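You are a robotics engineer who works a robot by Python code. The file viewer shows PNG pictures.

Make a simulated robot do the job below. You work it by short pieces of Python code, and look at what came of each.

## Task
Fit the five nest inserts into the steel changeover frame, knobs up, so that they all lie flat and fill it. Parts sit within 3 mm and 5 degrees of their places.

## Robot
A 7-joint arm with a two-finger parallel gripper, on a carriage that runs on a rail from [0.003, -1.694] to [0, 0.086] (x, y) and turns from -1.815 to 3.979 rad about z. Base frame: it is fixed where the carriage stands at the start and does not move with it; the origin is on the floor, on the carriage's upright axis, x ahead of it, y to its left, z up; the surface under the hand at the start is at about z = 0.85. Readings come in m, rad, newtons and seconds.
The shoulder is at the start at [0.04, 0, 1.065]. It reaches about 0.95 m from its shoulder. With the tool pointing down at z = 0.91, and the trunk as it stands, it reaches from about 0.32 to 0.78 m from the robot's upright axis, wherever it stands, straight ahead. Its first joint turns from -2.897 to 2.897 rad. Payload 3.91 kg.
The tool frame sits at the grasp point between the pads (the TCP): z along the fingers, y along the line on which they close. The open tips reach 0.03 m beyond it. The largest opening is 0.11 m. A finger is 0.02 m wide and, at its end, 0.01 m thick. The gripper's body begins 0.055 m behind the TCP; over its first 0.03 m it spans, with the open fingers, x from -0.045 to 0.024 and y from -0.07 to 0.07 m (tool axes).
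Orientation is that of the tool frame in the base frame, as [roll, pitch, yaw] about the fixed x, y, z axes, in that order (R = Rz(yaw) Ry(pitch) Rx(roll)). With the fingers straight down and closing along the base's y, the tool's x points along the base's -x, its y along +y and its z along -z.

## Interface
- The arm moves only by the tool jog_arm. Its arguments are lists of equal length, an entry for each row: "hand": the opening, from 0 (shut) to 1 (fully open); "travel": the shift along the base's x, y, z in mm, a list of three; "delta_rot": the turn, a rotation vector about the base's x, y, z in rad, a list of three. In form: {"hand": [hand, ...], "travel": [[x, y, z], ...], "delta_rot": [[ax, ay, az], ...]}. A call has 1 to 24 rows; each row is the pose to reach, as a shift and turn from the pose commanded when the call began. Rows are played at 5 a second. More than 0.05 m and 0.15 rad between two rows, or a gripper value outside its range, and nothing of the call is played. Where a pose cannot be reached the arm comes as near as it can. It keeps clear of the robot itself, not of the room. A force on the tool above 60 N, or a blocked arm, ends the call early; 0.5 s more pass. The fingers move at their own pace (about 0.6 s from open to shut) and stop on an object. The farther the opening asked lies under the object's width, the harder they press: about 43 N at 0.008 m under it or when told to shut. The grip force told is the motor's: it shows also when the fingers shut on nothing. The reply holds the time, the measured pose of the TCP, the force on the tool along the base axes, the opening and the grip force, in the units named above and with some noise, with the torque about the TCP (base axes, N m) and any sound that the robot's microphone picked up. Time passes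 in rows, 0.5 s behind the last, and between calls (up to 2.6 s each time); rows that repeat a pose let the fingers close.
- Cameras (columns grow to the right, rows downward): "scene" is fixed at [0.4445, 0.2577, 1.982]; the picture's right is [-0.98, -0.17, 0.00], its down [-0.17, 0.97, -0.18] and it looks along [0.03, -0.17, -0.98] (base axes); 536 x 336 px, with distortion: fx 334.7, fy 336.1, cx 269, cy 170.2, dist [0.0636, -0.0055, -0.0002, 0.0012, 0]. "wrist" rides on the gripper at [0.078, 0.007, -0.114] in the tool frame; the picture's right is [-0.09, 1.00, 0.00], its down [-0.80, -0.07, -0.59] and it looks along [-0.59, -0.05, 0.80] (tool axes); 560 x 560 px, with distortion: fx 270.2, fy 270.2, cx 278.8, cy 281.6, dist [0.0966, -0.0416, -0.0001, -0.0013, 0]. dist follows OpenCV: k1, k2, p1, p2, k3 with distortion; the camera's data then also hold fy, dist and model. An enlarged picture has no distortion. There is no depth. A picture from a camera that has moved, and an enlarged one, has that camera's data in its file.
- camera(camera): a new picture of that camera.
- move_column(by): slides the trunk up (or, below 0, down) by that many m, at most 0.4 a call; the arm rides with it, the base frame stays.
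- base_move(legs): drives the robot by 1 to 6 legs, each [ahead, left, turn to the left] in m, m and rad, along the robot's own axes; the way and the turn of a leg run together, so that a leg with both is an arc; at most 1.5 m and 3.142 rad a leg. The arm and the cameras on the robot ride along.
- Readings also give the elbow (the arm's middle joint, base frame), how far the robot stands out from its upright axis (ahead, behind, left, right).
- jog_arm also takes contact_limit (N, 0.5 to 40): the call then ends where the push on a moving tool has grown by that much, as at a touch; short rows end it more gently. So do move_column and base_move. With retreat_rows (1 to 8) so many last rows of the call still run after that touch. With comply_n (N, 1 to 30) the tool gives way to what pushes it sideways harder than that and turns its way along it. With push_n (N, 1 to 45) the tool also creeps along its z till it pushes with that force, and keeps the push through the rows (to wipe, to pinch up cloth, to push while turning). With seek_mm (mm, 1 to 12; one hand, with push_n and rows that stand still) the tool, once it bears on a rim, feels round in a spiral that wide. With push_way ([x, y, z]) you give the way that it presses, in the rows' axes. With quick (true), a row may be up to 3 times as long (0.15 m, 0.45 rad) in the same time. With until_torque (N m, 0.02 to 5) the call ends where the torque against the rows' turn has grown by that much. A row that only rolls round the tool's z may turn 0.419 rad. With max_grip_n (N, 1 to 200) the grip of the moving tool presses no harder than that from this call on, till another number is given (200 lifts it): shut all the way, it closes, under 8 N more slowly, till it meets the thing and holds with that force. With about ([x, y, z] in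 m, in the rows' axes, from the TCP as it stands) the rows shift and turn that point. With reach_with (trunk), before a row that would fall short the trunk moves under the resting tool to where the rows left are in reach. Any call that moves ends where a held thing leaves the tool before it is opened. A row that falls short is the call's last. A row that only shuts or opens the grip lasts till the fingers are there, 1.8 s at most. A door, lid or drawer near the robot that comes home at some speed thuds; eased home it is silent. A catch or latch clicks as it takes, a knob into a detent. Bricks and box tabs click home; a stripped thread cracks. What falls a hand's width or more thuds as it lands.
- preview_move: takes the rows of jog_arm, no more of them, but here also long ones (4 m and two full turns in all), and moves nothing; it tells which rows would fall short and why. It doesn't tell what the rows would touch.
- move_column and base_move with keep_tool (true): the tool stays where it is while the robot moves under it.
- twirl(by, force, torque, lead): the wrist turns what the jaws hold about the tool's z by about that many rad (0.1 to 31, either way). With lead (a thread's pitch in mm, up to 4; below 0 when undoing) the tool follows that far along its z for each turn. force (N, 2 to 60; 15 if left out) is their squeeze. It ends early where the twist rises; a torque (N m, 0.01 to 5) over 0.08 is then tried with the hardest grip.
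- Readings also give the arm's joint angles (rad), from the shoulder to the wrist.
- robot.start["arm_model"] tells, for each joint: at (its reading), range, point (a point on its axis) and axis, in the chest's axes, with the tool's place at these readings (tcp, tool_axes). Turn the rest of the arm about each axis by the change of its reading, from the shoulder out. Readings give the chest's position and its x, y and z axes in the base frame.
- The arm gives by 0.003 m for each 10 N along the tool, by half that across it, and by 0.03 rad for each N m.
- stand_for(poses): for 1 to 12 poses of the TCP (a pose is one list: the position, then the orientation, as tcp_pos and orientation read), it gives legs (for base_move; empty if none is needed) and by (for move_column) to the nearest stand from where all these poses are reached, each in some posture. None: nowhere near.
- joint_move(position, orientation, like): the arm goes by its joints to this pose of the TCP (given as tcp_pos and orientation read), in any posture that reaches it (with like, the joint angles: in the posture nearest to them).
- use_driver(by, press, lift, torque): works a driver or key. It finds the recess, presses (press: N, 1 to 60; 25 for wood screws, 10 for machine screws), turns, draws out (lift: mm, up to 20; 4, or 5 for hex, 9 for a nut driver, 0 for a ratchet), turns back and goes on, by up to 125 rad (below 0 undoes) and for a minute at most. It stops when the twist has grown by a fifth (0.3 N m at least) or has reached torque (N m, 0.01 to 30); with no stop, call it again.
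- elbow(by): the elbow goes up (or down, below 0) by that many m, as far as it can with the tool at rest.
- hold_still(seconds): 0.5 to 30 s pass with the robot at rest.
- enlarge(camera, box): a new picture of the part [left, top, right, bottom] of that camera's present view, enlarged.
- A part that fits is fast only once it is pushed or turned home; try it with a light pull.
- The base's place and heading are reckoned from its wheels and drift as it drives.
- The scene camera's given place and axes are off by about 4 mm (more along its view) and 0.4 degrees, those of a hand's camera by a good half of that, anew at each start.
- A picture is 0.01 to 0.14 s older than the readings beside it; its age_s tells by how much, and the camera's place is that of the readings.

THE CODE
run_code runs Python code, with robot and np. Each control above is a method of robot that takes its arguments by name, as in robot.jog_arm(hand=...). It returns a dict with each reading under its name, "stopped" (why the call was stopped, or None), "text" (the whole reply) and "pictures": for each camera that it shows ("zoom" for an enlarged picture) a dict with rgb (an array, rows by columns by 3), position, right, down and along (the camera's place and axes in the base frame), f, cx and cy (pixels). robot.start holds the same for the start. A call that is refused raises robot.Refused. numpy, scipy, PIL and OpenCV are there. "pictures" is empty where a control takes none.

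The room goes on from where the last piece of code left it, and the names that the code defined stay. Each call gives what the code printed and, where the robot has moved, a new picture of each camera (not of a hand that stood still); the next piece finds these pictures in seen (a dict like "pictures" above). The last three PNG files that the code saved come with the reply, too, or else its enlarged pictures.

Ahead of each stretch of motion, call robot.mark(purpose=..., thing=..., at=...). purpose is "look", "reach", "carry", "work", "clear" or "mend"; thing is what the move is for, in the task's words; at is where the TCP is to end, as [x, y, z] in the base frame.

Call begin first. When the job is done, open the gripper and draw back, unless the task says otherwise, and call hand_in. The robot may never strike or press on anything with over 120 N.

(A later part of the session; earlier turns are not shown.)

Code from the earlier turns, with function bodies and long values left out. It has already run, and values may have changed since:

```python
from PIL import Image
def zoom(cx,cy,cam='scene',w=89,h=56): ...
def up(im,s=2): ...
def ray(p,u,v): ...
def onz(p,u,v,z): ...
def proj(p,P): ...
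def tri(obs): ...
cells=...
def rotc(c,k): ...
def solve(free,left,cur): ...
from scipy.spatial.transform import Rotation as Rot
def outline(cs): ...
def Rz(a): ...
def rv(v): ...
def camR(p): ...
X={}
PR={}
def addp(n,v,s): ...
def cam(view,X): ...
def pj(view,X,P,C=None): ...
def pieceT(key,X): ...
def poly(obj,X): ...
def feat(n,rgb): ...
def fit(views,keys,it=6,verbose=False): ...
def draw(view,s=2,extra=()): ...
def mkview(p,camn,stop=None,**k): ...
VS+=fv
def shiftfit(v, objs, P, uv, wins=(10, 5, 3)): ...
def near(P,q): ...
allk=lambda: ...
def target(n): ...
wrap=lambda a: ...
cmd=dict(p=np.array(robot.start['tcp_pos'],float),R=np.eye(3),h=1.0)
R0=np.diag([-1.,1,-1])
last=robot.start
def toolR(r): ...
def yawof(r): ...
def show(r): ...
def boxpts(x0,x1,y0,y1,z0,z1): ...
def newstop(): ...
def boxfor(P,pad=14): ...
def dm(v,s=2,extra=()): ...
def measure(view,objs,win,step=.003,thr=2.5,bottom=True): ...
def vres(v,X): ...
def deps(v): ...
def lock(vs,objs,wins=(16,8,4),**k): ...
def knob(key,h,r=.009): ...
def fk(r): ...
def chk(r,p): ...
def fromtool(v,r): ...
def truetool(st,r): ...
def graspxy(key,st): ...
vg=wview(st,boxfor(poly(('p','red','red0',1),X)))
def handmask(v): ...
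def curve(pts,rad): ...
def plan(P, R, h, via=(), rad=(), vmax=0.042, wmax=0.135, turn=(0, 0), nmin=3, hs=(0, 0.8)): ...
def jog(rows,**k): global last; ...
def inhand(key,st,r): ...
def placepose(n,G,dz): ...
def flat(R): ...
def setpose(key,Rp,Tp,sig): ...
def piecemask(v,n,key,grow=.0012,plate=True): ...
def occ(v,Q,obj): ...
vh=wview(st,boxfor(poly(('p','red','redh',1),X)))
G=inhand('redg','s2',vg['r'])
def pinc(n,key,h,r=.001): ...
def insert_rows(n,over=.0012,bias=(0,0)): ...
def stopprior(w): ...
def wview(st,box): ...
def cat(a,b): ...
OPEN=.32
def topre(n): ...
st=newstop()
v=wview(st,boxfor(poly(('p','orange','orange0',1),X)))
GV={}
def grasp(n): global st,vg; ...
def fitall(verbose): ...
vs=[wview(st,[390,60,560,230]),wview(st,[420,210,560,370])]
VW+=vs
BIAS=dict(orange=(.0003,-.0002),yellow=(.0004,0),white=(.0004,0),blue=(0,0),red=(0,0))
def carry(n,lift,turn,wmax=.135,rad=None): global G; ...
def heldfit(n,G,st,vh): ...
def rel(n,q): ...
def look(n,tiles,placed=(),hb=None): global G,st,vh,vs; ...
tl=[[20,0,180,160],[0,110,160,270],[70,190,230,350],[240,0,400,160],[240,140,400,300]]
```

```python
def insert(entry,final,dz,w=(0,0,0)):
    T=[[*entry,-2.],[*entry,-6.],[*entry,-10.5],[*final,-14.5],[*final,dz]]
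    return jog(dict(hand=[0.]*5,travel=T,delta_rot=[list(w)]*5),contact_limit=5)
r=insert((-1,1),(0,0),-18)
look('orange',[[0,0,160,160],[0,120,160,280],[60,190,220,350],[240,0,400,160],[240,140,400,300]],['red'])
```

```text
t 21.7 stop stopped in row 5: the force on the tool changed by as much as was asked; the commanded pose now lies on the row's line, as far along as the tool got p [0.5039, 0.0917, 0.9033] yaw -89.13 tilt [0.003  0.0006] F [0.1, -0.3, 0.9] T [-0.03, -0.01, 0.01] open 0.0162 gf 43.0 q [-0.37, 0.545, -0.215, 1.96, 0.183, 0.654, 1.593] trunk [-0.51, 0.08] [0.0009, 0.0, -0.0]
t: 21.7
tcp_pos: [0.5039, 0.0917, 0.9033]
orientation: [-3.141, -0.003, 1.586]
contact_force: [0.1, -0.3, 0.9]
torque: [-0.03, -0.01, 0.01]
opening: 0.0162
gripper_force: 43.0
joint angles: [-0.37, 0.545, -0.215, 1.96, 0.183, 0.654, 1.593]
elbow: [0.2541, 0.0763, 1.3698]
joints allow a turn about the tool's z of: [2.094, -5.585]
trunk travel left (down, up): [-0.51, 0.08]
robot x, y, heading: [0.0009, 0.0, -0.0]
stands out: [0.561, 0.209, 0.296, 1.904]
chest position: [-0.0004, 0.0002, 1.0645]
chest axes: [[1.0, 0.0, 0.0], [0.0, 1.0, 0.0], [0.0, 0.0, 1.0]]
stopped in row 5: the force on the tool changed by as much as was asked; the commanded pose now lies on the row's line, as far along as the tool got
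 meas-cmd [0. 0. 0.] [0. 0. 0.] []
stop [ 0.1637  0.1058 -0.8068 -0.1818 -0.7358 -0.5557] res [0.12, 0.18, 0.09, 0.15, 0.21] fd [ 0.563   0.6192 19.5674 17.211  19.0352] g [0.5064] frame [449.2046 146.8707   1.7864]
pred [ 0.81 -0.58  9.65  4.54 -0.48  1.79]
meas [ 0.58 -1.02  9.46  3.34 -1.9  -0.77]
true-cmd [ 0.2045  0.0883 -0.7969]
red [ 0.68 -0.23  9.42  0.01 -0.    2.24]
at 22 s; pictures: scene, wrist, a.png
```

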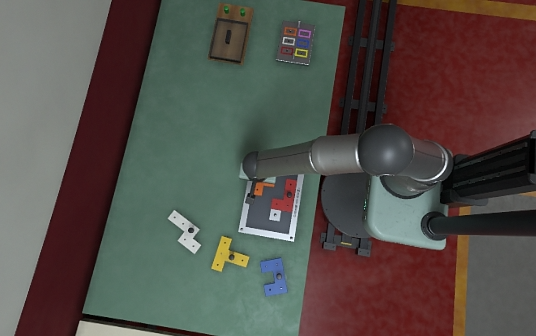

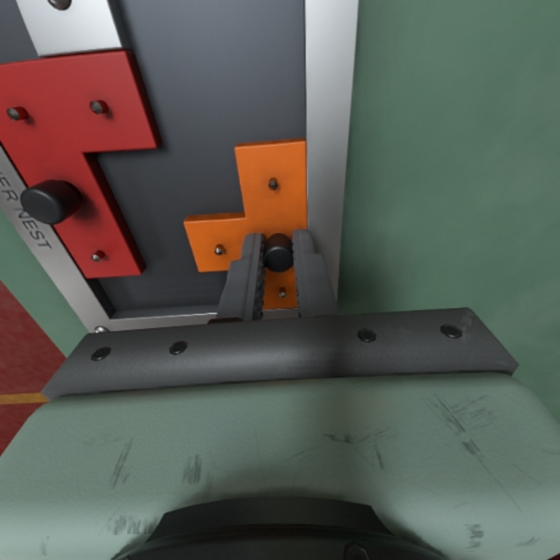

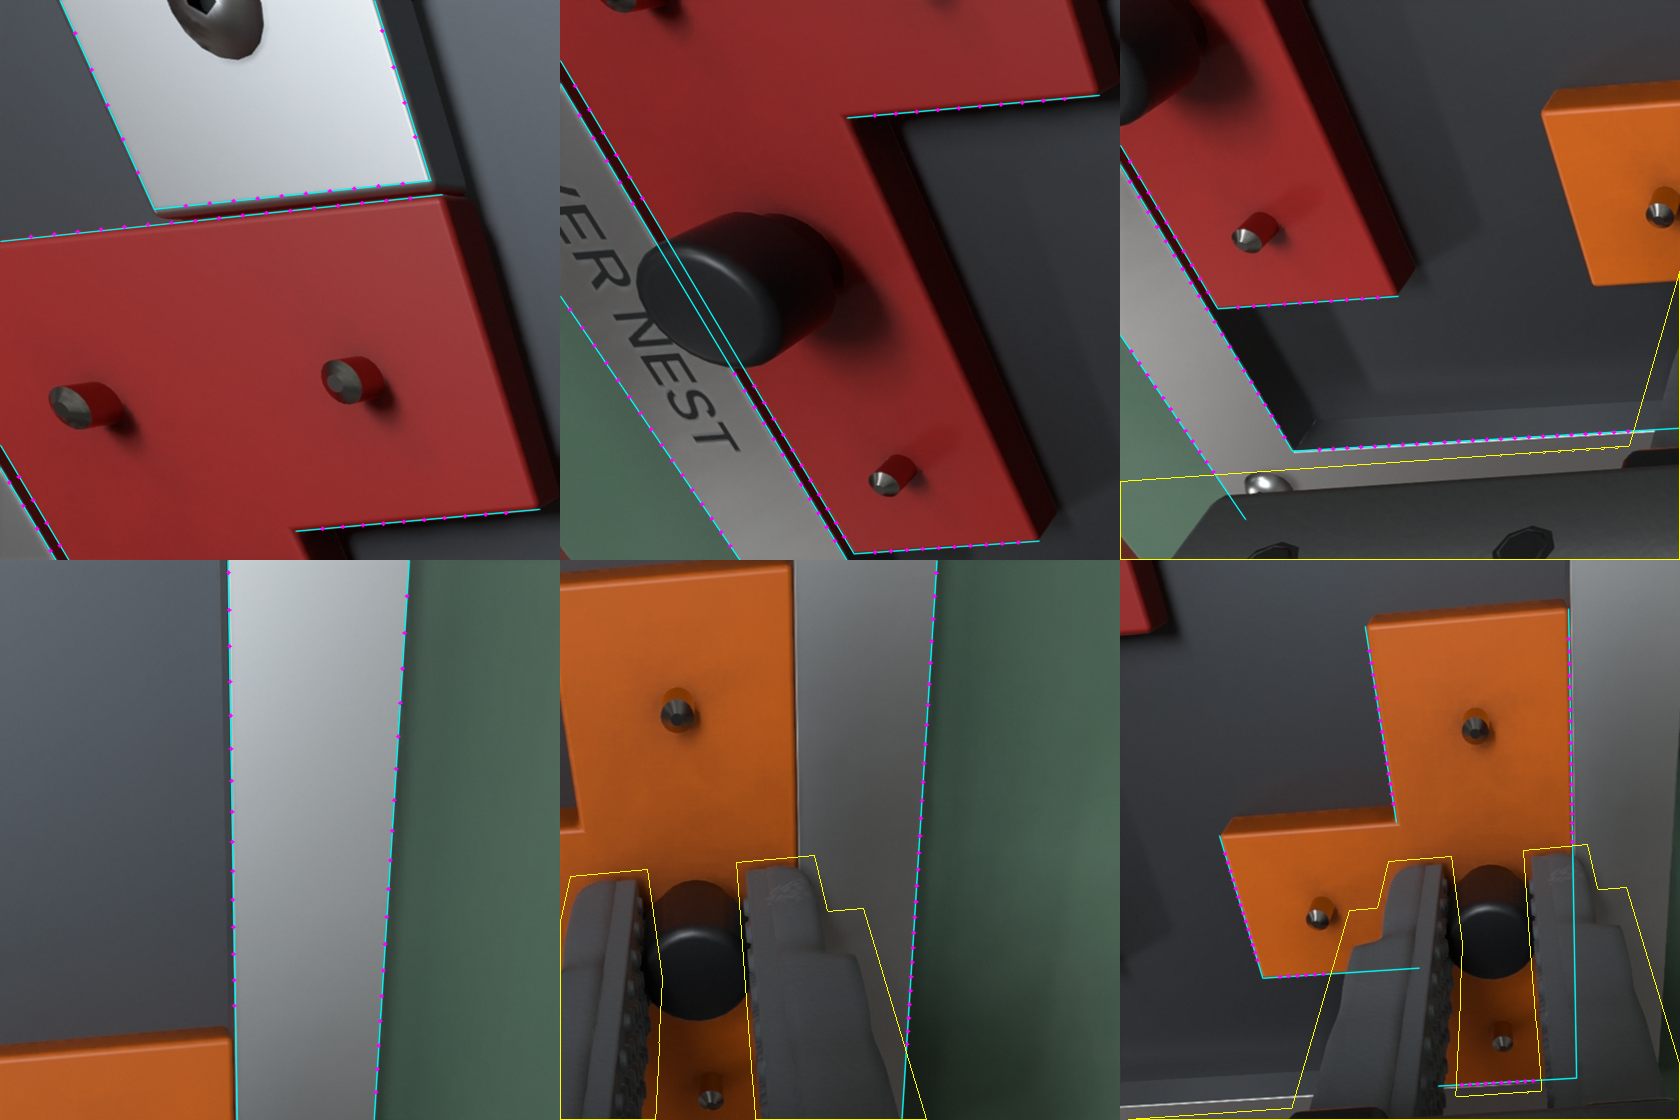

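```python
cmd['R']=Rz(np.radians(-89.30))@R0;cmd['p']=np.array([.50368,.09233,.9023])
def jog(rows,**k):
    global last
    last=robot.jog_arm(**rows,**k);show(last);i=len(rows['hand'])-1
    if last['stopped']:
        import re
        m=re.search(r'row (\d+)',last['stopped']);i=int(m.group(1))-1 if m else i
        a=cmd['p']+(np.array(rows['travel'][i-1])/1000 if i else 0);b=cmd['p']+np.array(rows['travel'][i])/1000
        f=np.clip((last['tcp_pos']-a)@(b-a)/max((b-a)@(b-a),1e-12),0,1);cmd['p']=a+f*(b-a)
    else: cmd['p']=cmd['p']+np.array(rows['travel'][-1])/1000
    cmd['h']=rows['hand'][i];cmd['R']=rv(rows['delta_rot'][i])@cmd['R']
    print(' meas-cmd',(last['tcp_pos']-cmd['p'])*1000,Rot.from_matrix(toolR(last)@cmd['R'].T).as_rotvec()*1000,[l for l in last['text'].split('\n') if 'sound' in l or 'hear' in l])
    return last
def release(n):
    q=X[n+'h'];addp(n+'p',[q[0],q[1],.0095,0,0,q[5]],np.array([.001,.001,2e-4,1e-4,1e-4,.01]))
    robot.mark(purpose='clear',thing=n+' nest insert',at=list(cmd['p']+[0,0,.05]))
    r=jog(dict(hand=[OPEN],travel=[[0,0,0]],delta_rot=[[0,0,0]]));assert r['opening']>.03
release('orange')
r=topre('white')
def prelook(n,extra=()):
    global st,v
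    st=newstop();v=wview(st,boxfor(poly(('p',n,n+'0',1),X)));X[st]=PR[st][0].copy()
    lock([v],[(n,n+'0')],wins=(12,6,3),bottom=n!='white');VW.append(v);fitall([n+'0',st])
    Image.fromarray(dm(v,2,[knob(n+'0',.018)]+pinc(n,n+'0',.007))).save('a.png')
prelook('white')
```

```text
t 22.0 stop None p [0.504, 0.0916, 0.9033] yaw -89.13 tilt [0.003  0.0006] F [0.5, 0.1, 0.1] T [-0.02, -0.02, 0.02] open 0.0351 gf 0.1 q [-0.37, 0.545, -0.215, 1.96, 0.183, 0.654, 1.593] trunk [-0.51, 0.08] [0.0009, 0.0, -0.0]
 meas-cmd [ 0.32 -0.73  1.  ] [2.9916 0.6337 2.9873] []
11 every row is in reach
t 24.7 stop None p [0.6935, 0.2954, 0.926] yaw -71.08 tilt [-0.004   0.0024] F [-0.1, -0.6, 0.8] T [0.01, 0.02, 0.02] open 0.0351 gf 0.0 q [-0.471, 1.143, -0.138, 0.696, 0.129, 1.311, 1.62] trunk [-0.51, 0.08] [0.0009, 0.0, -0.0]
 meas-cmd [ 0.5604 -0.4004  1.    ] [-4.0045  2.423  -1.4143] []
white0 [ 692.81  295.49   -0.      0.      0.   -465.8 ] +- [0.41 0.43 0.01 0.1  0.1  2.02]
s10 [ 0.09 -0.34 -0.12  1.58  0.1  -0.1 ] +- [0.43 0.43 0.31 1.36 1.37 1.34]
med res [0.15, 0.09, 0.23, 0.21, 0.14, 0.11, 0.1, 0.12, 0.21, 0.04, 0.08, 0.12, 0.12, 0.2, 0.25, 0.13, 0.09, 0.15, 0.14, 0.16, 0.16, 0.19, 0.09, 0.14, 0.18, 0.18, 0.22, 0.1, 0.11, 0.18, 0.09, 0.06, 0.1, 0.12, 0.09, 0.1, 0.13, 0.17, 0.12, 0.19, 0.09, 0.15, 0.21, 0.06]
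at 25 s; pictures: scene, wrist, a.png
```

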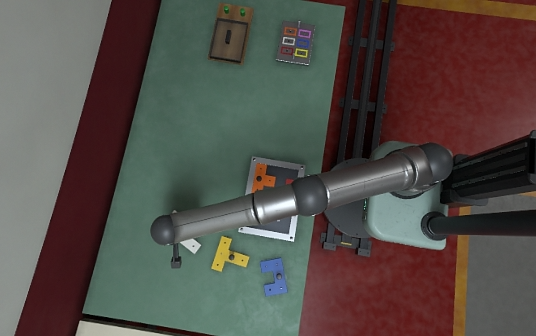

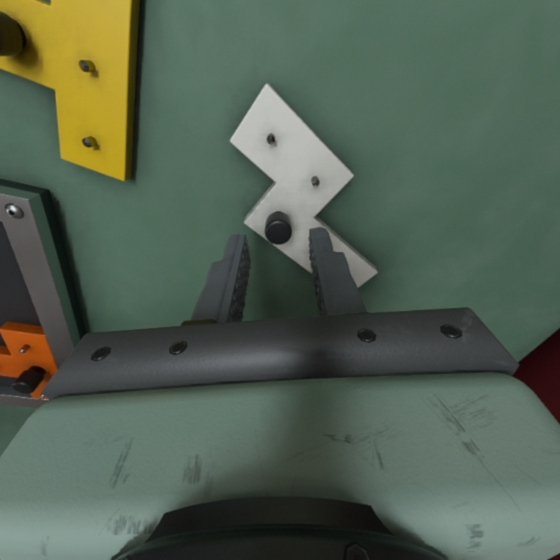

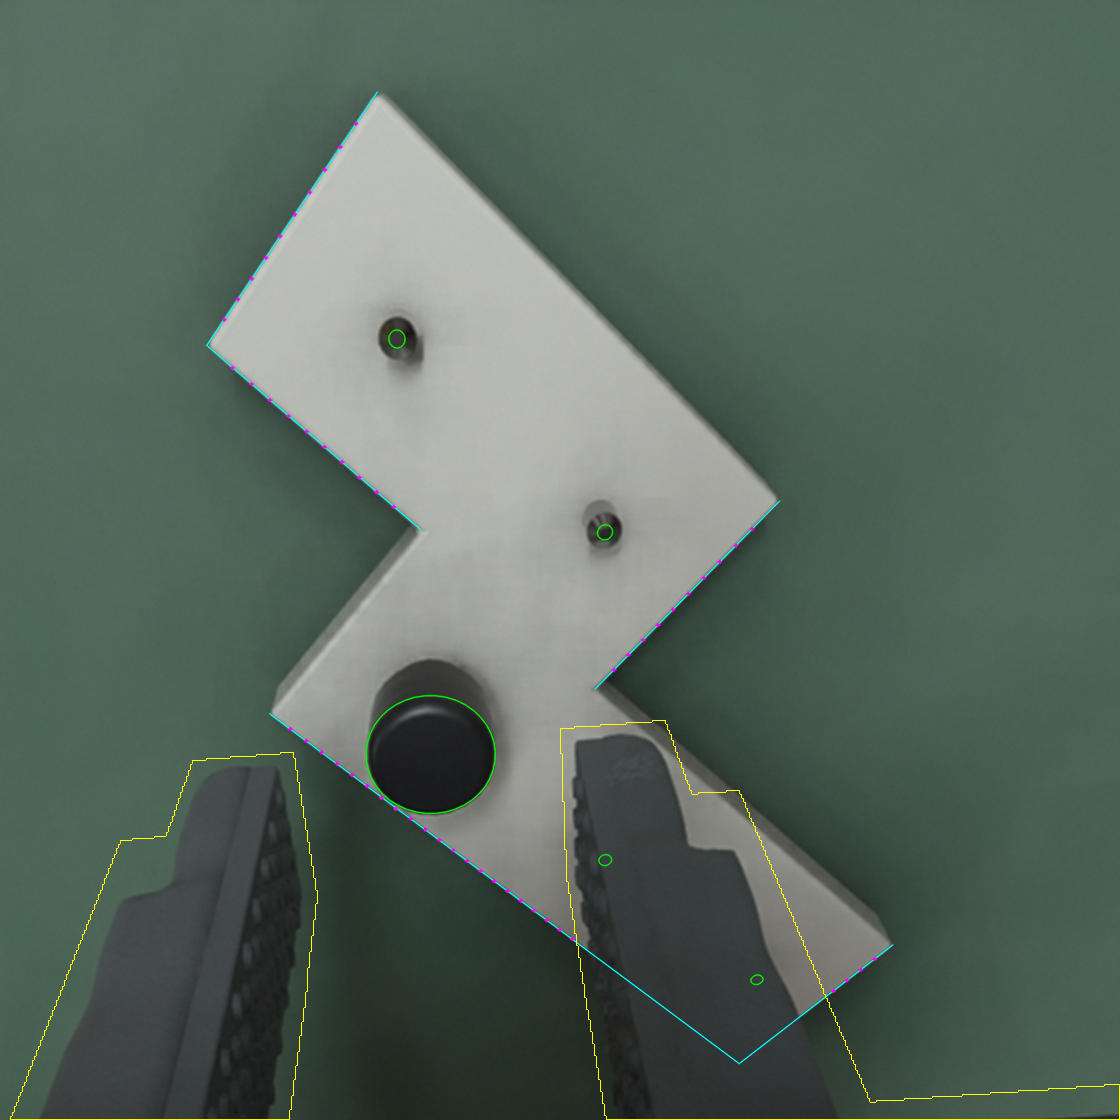

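```python
pv=robot.preview_move(hand=[OPEN],travel=[[0,0,-33]],delta_rot=[[0,0,0]])['text'];print(pv);assert 'every row' in pv
grasp('white')
for w in(4,3):measure(vg,[('white','whiteg')],w,step=.002,bottom=False);fit([vg],['whiteg'])
fitall(['white0','whiteg',st])
Image.fromarray(dm(vg,2,[knob('whiteg',.018)]+pinc('white','whiteg',.007))).save('a.png')
```

```text
every row is in reach
d [ -0.7024   0.2975 -31.8122]
t 26.4 stop None p [0.6922, 0.2969, 0.8926] yaw -71.08 tilt [-0.004   0.0024] F [0.7, -0.4, -0.6] T [0.01, 0.05, 0.0] open 0.0167 gf 43.1 q [-0.473, 1.171, -0.136, 0.731, 0.131, 1.248, 1.618] trunk [-0.51, 0.08] [0.0009, 0.0, -0.0]
 meas-cmd [ 0.2604  1.0996 -0.4   ] [-4.0045  2.423  -1.4143] []
white0 [ 692.82  295.48   -0.      0.      0.   -465.81] +- [0.41 0.43 0.01 0.1  0.1  2.02]
s11 [ 0.07 -1.52  0.83  1.71  0.   -0.05] +- [0.58 0.58 0.3  1.43 1.45 1.5 ]
whiteg [ 692.    295.52    0.     -0.16   -0.23 -466.04] +- [0.65 0.66 0.1  1.89 1.93 2.98]
med res [0.15, 0.09, 0.24, 0.2, 0.13, 0.11, 0.1, 0.13, 0.21, 0.04, 0.07, 0.12, 0.12, 0.2, 0.25, 0.13, 0.09, 0.15, 0.14, 0.16, 0.16, 0.19, 0.09, 0.14, 0.18, 0.18, 0.21, 0.1, 0.11, 0.18, 0.09, 0.06, 0.1, 0.12, 0.09, 0.1, 0.13, 0.17, 0.12, 0.18, 0.09, 0.15, 0.21, 0.06, 0.03]
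at 26 s; pictures: scene, wrist, a.png
```

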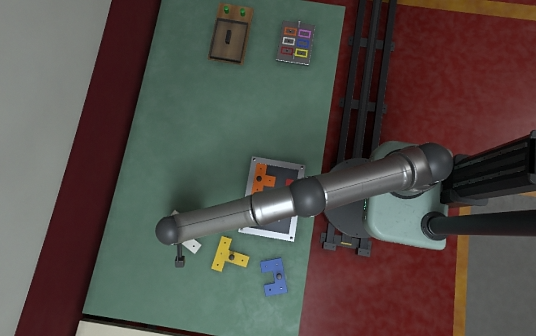

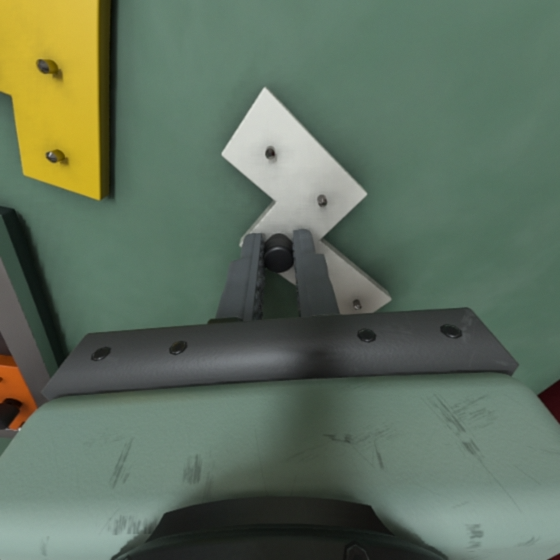

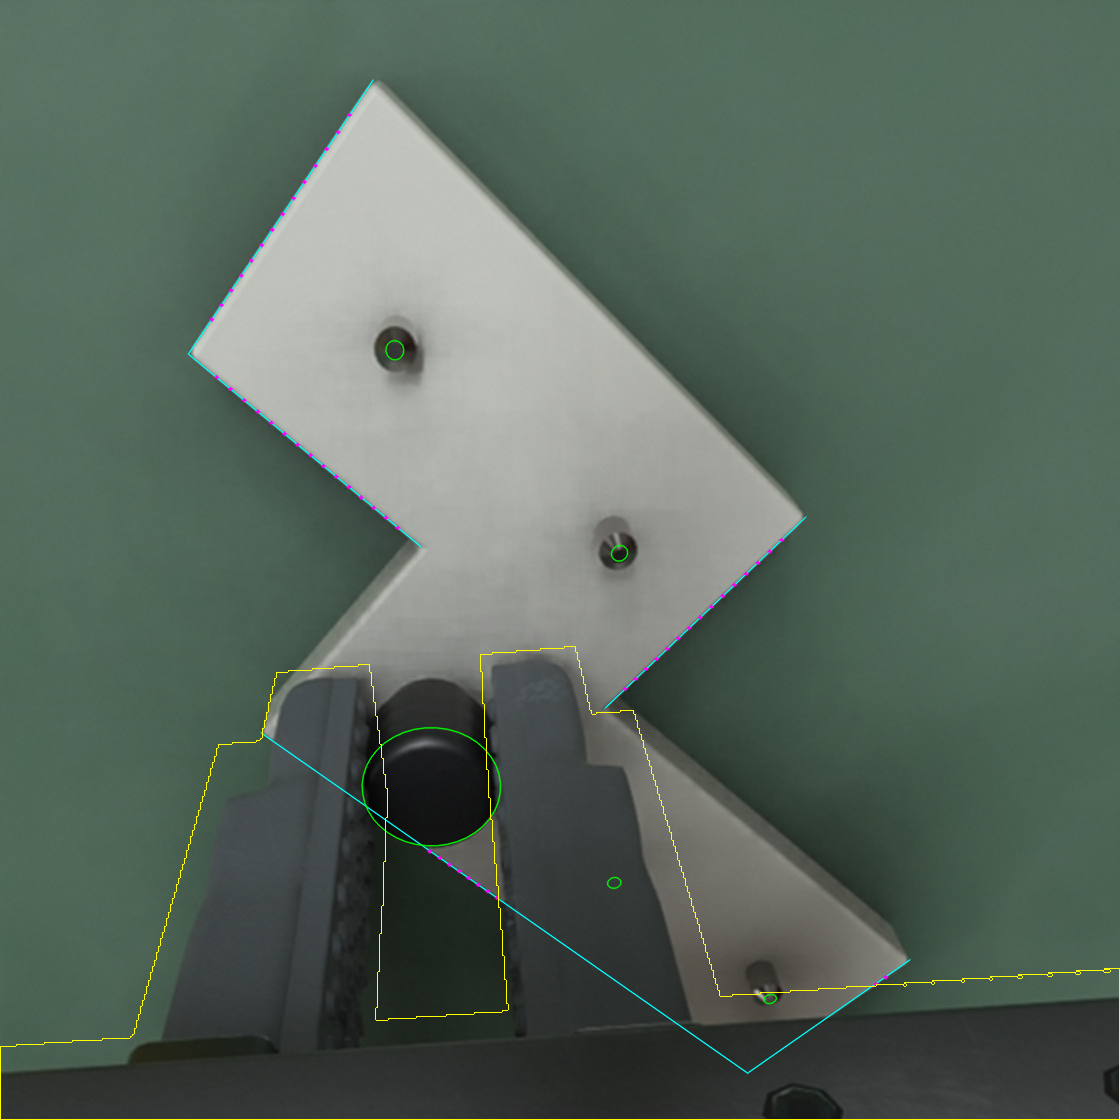

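```python
r=carry('white',.056,(.010,.014),rad=[(.03,.04),(.04,.015)])
def tilesfor(n):
    p=robot.camera(camera='wrist')['pictures']['wrist'];pts=[]
    for o in('in','blk'):
        P=poly(('f',o),X)
        for k in range(4):
            a,b=P[k],P[(k+1)%4];pts+=list(np.linspace(a,b,int(np.linalg.norm(b-a)/.004)))
    pts=np.array(pts);Q=(pts-p['position'])@camR(p);pts=pts[np.hypot(Q[:,0],Q[:,1])<1.4*Q[:,2]];U=proj(p,pts)
    U=U[(U[:,0]>5)&(U[:,0]<555)&(U[:,1]>5)&(U[:,1]<335-U[:,0]*.065)];out=[]
    while len(U)>3 and len(out)<8:
        best=max(((((U>[x+8,y+8])&(U<[x+152,y+152])).all(1).sum(),x,y) for x in range(0,401,10) for y in range(0,201,10)))
        if best[0]<4:break
        _,x,y=best;out.append([x,y,x+160,y+160]);U=U[~((U>[x,y])&(U<[x+160,y+160])).all(1)]
    return out
look('white',tilesfor('white'),['red','orange'])
```

```text
[ 0.0001 -0.0001  0.0429] [0.5034 0.165  0.9193]
21 every row is in reach
t 31.0 stop None p [0.5044, 0.1649, 0.9195] yaw 45.70 tilt [-0.0018 -0.0004] F [0.0, 0.2, -1.1] T [-0.03, -0.02, 0.0] open 0.0167 gf 42.8 q [-0.12, 0.557, 0.279, 1.887, -0.222, 0.73, -0.272] trunk [-0.51, 0.08] [0.0009, 0.0, -0.0]
 meas-cmd [ 0.9678 -0.0798  0.2043] [-1.828  -0.4415 -0.0814] []
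stop [-0.9609 -0.2031 -0.2515  1.143   1.4805 -0.5602] res [0.33, 0.3, 0.28, 0.55, 0.29] fd [ 0.5787  0.616  19.5585 17.1957 19.0235] g [0.5047] frame [449.2201 146.8723   1.3319]
pred [ 0.17 -0.34 25.92  0.76  4.14 -0.7 ]
meas [-0.02 -0.18 25.96  0.75  4.64  2.6 ]
true-cmd [-0.1336 -0.1858 -0.0772]
red [ 0.78  0.04  9.54 -0.   -0.    1.8 ]
orange [ 0.67 -0.6   9.32  0.01  0.   -0.83]
at 31 s; pictures: scene, wrist, a.png
```

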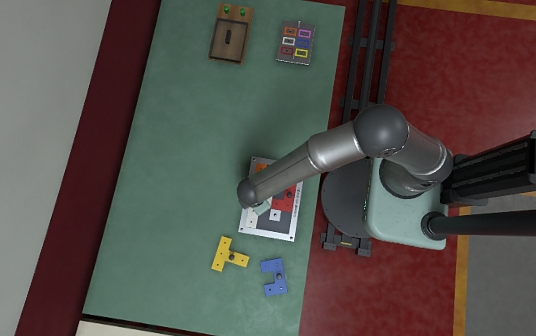

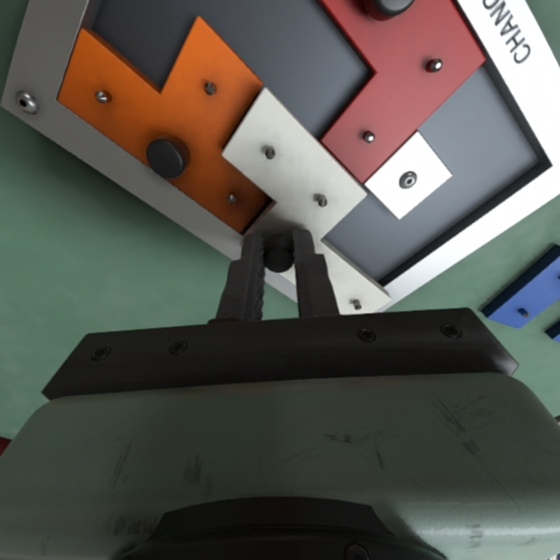

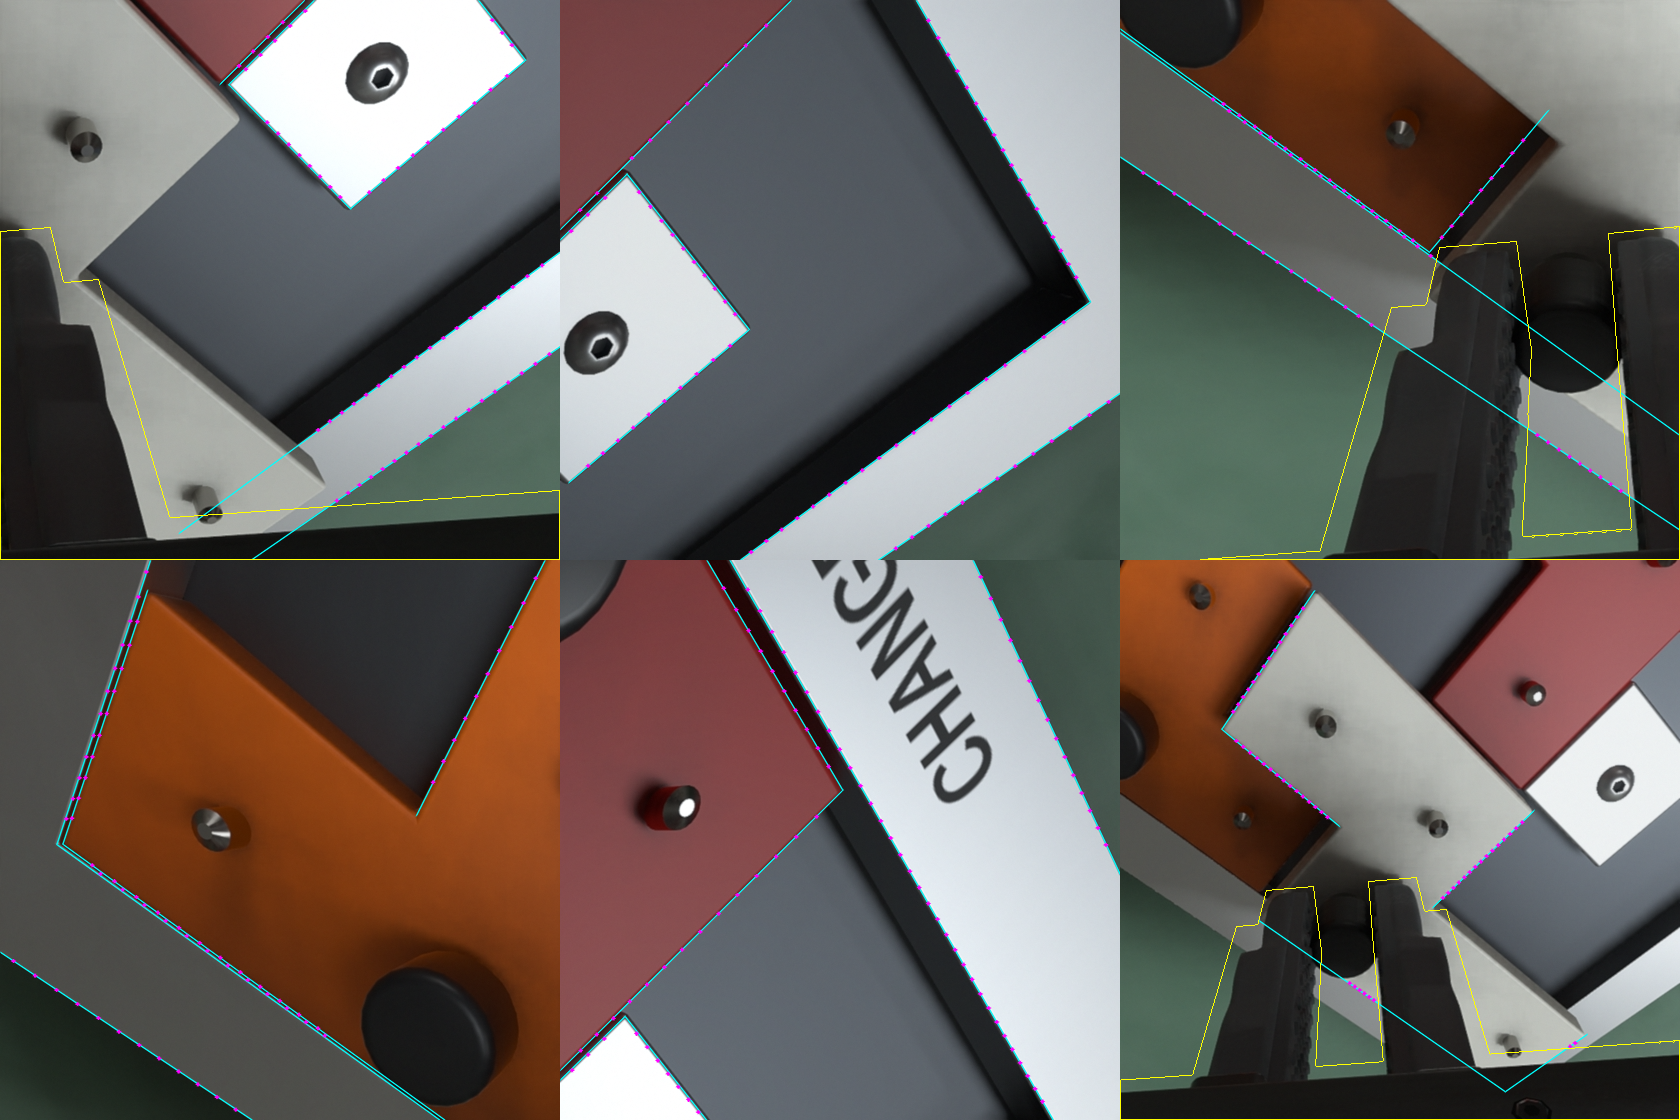

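```python
done=set()
for w in VW:
    if w['stop'] and w['stop'] not in done:
        done.add(w['stop']);Rt,Tt=truetool(w['stop'],w['r']);q=Rot.from_matrix(Rt).as_rotvec()
        print(w['stop'],(q/np.radians(.5)).round(2),(q*(1-2*np.pi/np.linalg.norm(q))/np.radians(.5)).round(2),(Tt*1000).round(2))
z=wview(st,[295,110,389,204])
ex=[poly(('p','white','whiteh',0),X),poly(('p','red','redp',1),X)]
Image.fromarray(np.hstack([up(z['pic']['rgb'],2),draw(z,2,ex+pinc('white','whiteh',.007)+pinc('red','redp',.007))])).save('a.png')
print(cam(z,X)[1])
```

```text
s0 [  -0.04 -359.96   -0.18] [  0.04 360.04   0.18] [ 444.55 -208.69 1169.86]
s1 [-52.85 355.98  -0.82] [  52.89 -356.22    0.82] [ 389.28 -260.06  929.33]
s2 [-52.87 356.08   0.91] [  52.87 -356.11   -0.91] [ 390.11 -261.4   893.87]
s3 [-136.46 -333.08   -0.01] [136.5  333.18   0.01] [395.21 127.64 919.47]
s4 [-136.4  -333.12   -0.08] [136.43 333.19   0.08] [395.75 127.4  903.91]
s5 [-136.46 -333.13   -0.02] [136.46 333.14   0.02] [396.61 128.32 903.91]
s6 [-177.89  312.6     0.18] [ 178.22 -313.17   -0.18] [611.66  19.07 925.11]
s7 [-177.72  312.82    0.18] [ 177.94 -313.2    -0.18] [611.43  20.26 892.89]
s8 [-252.83 -255.88   -0.57] [253.23 256.27   0.57] [503.99  91.64 919.47]
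s9 [-252.51 -256.24   -0.36] [252.86 256.59   0.36] [504.01  91.72 902.52]
s10 [-209.23 -292.87    0.61] [209.31 292.98  -0.61] [693.62 295.24 925.76]
s11 [-209.22 -292.87    0.59] [209.31 292.99  -0.59] [692.27 295.56 893.3 ]
s12 [ 139.64 -331.66    0.04] [-139.75  331.92   -0.04] [503.3  164.79 919.22]
[0.4431 0.113  1.0333]
at 31 s; pictures: none, as the robot has not moved
```

View /workdir/runs/start0/a.png

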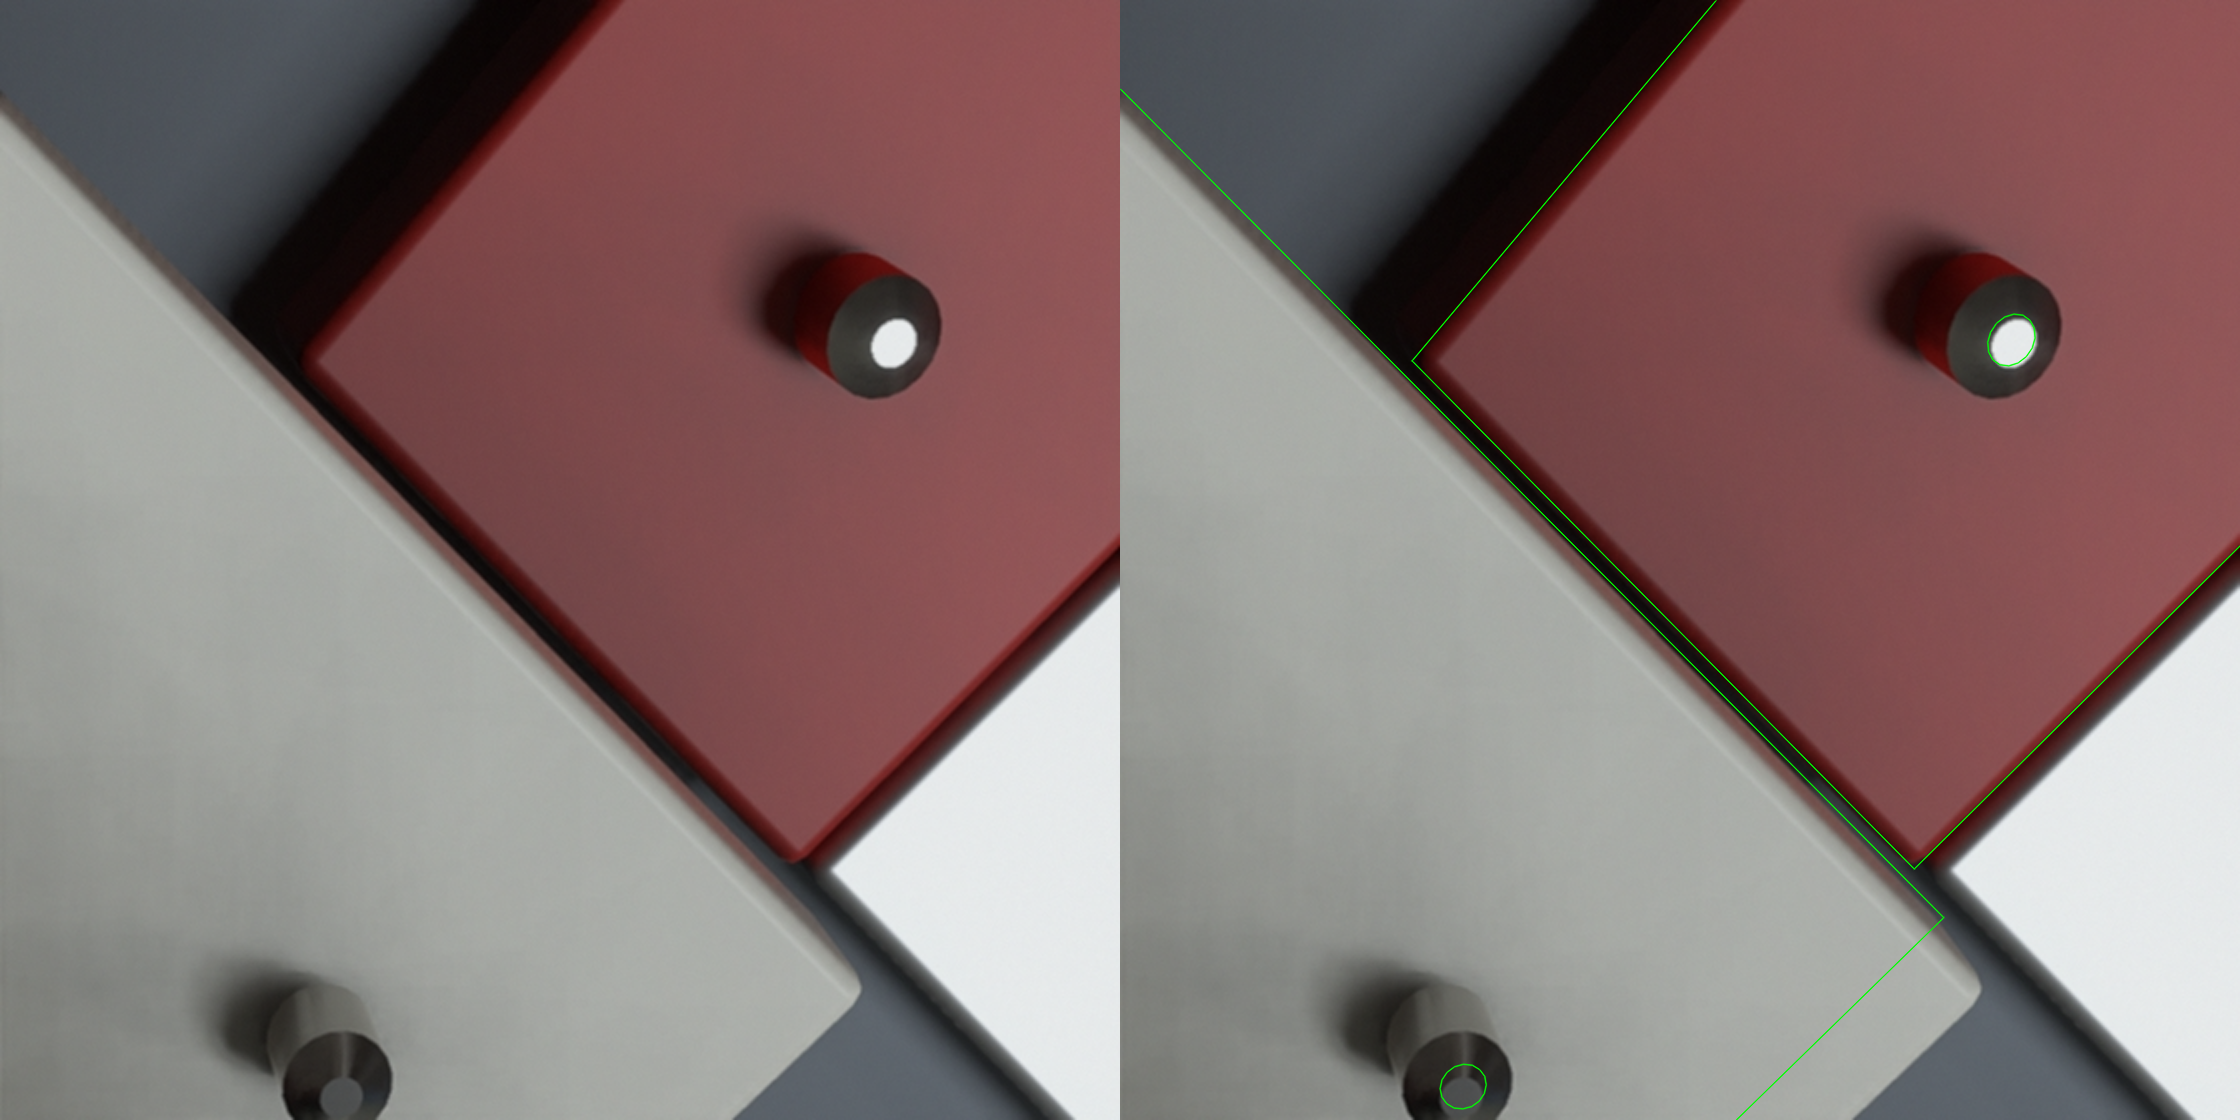

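```python
r=insert((0,0),(1,0),-17)
look('white',tilesfor('white'),['red','orange'])
```

```text
t 32.3 stop None p [0.5039, 0.1649, 0.9028] yaw 45.76 tilt [-0.0017  0.0025] F [-3.9, 2.1, 1.1] T [0.04, 0.06, 0.03] open 0.0167 gf 43.2 q [-0.129, 0.588, 0.271, 1.887, -0.23, 0.7, -0.265] trunk [-0.51, 0.08] [0.0009, 0.0, -0.0]
 meas-cmd [-0.5322 -0.0798  0.5043] [-1.7345  2.5185  0.9169] []
stop [-0.0788  0.3898  0.4043  0.8939  1.1862 -0.8153] res [0.25, 0.39, 0.06, 1.16, 0.21, 0.75] fd [ 0.5925  0.6266 19.5767 17.1868 18.9529] g [0.497] frame [449.1722 146.8643   1.3854]
pred [0.57 0.2  9.84 0.56 6.82 0.06]
meas [0.41 0.36 9.84 0.09 7.31 3.6 ]
true-cmd [-0.705   0.3639  0.8839]
red [ 0.85  0.05  9.45 -0.   -0.    2.33]
orange [ 0.81 -0.59  9.27  0.01  0.   -0.25]
at 32 s; pictures: scene, wrist, a.png
```

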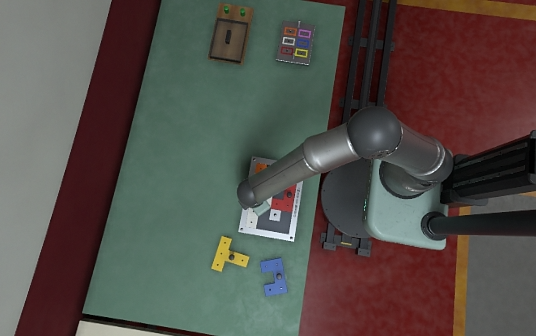

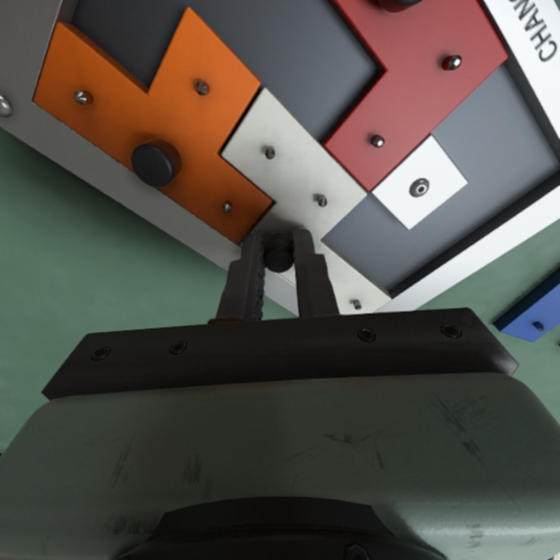

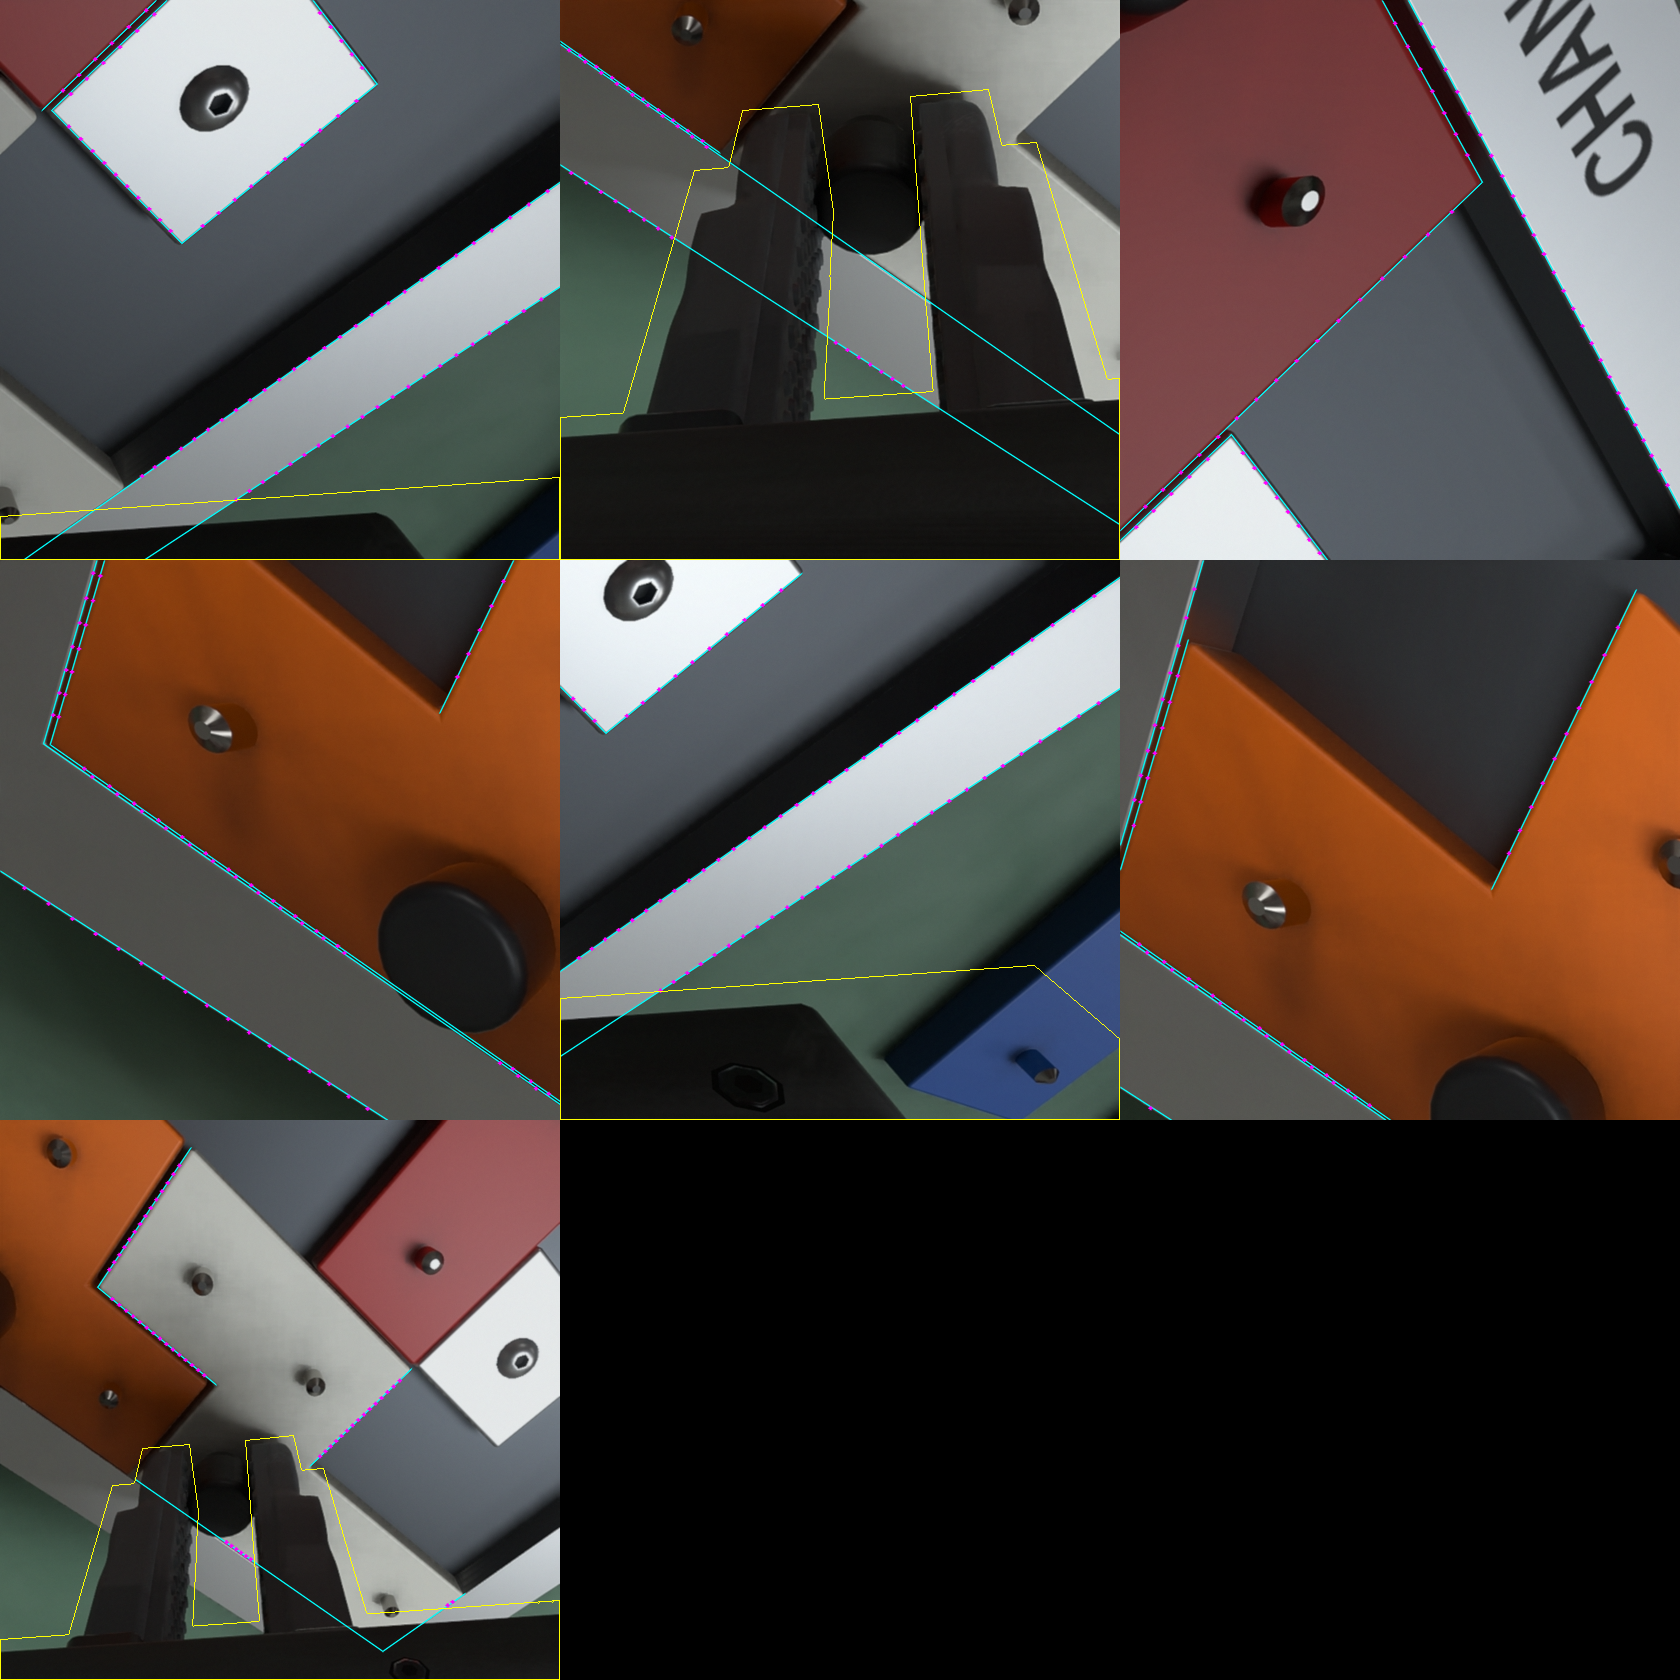

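```python
release('white')
r=topre('yellow')
prelook('yellow')
```

```text
t 33.5 stop None p [0.5038, 0.1649, 0.9028] yaw 45.70 tilt [-0.0004 -0.0018] F [0.3, 0.1, -0.4] T [-0.03, -0.02, -0.04] open 0.0357 gf 0.0 q [-0.129, 0.586, 0.269, 1.89, -0.232, 0.696, -0.264] trunk [-0.51, 0.08] [0.0009, 0.0, -0.0]
 meas-cmd [-0.6322 -0.0798  0.5043] [-0.3966 -1.8383 -0.083 ] []
9 every row is in reach
t 35.8 stop None p [0.5471, 0.3568, 0.9245] yaw 83.11 tilt [-0.0028  0.0019] F [0.1, 1.0, -0.6] T [0.03, 0.02, 0.03] open 0.0357 gf 0.1 q [-0.361, 0.846, 0.419, 1.358, -0.37, 1.016, -0.6] trunk [-0.51, 0.08] [0.0009, 0.0, -0.0]
 meas-cmd [ 0.1612  0.2813 -0.5   ] [-2.7855  1.9436  1.967 ] []
yellow0 [ 546.93  356.6    -0.      0.      0.   -130.63] +- [0.32 0.32 0.01 0.1  0.1  1.92]
s14 [-0.95 -0.1   1.46 -0.34 -1.53 -0.69] +- [0.4  0.41 0.26 1.37 1.38 1.32]
med res [0.18, 0.1, 0.25, 0.22, 0.15, 0.1, 0.1, 0.13, 0.19, 0.05, 0.08, 0.13, 0.13, 0.12, 0.32, 0.13, 0.08, 0.13, 0.13, 0.11, 0.18, 0.24, 0.07, 0.14, 0.18, 0.19, 0.24, 0.09, 0.12, 0.21, 0.13, 0.11, 0.12, 0.1, 0.07, 0.08, 0.15, 0.15, 0.09, 0.24, 0.11, 0.19, 0.18, 0.06, 0.03, 0.26, 0.24, 0.21, 0.5, 0.48, 0.2, 0.34, 0.07, 1.17, 0.18, 0.74, 0.17]
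at 36 s; pictures: scene, wrist, a.png
```

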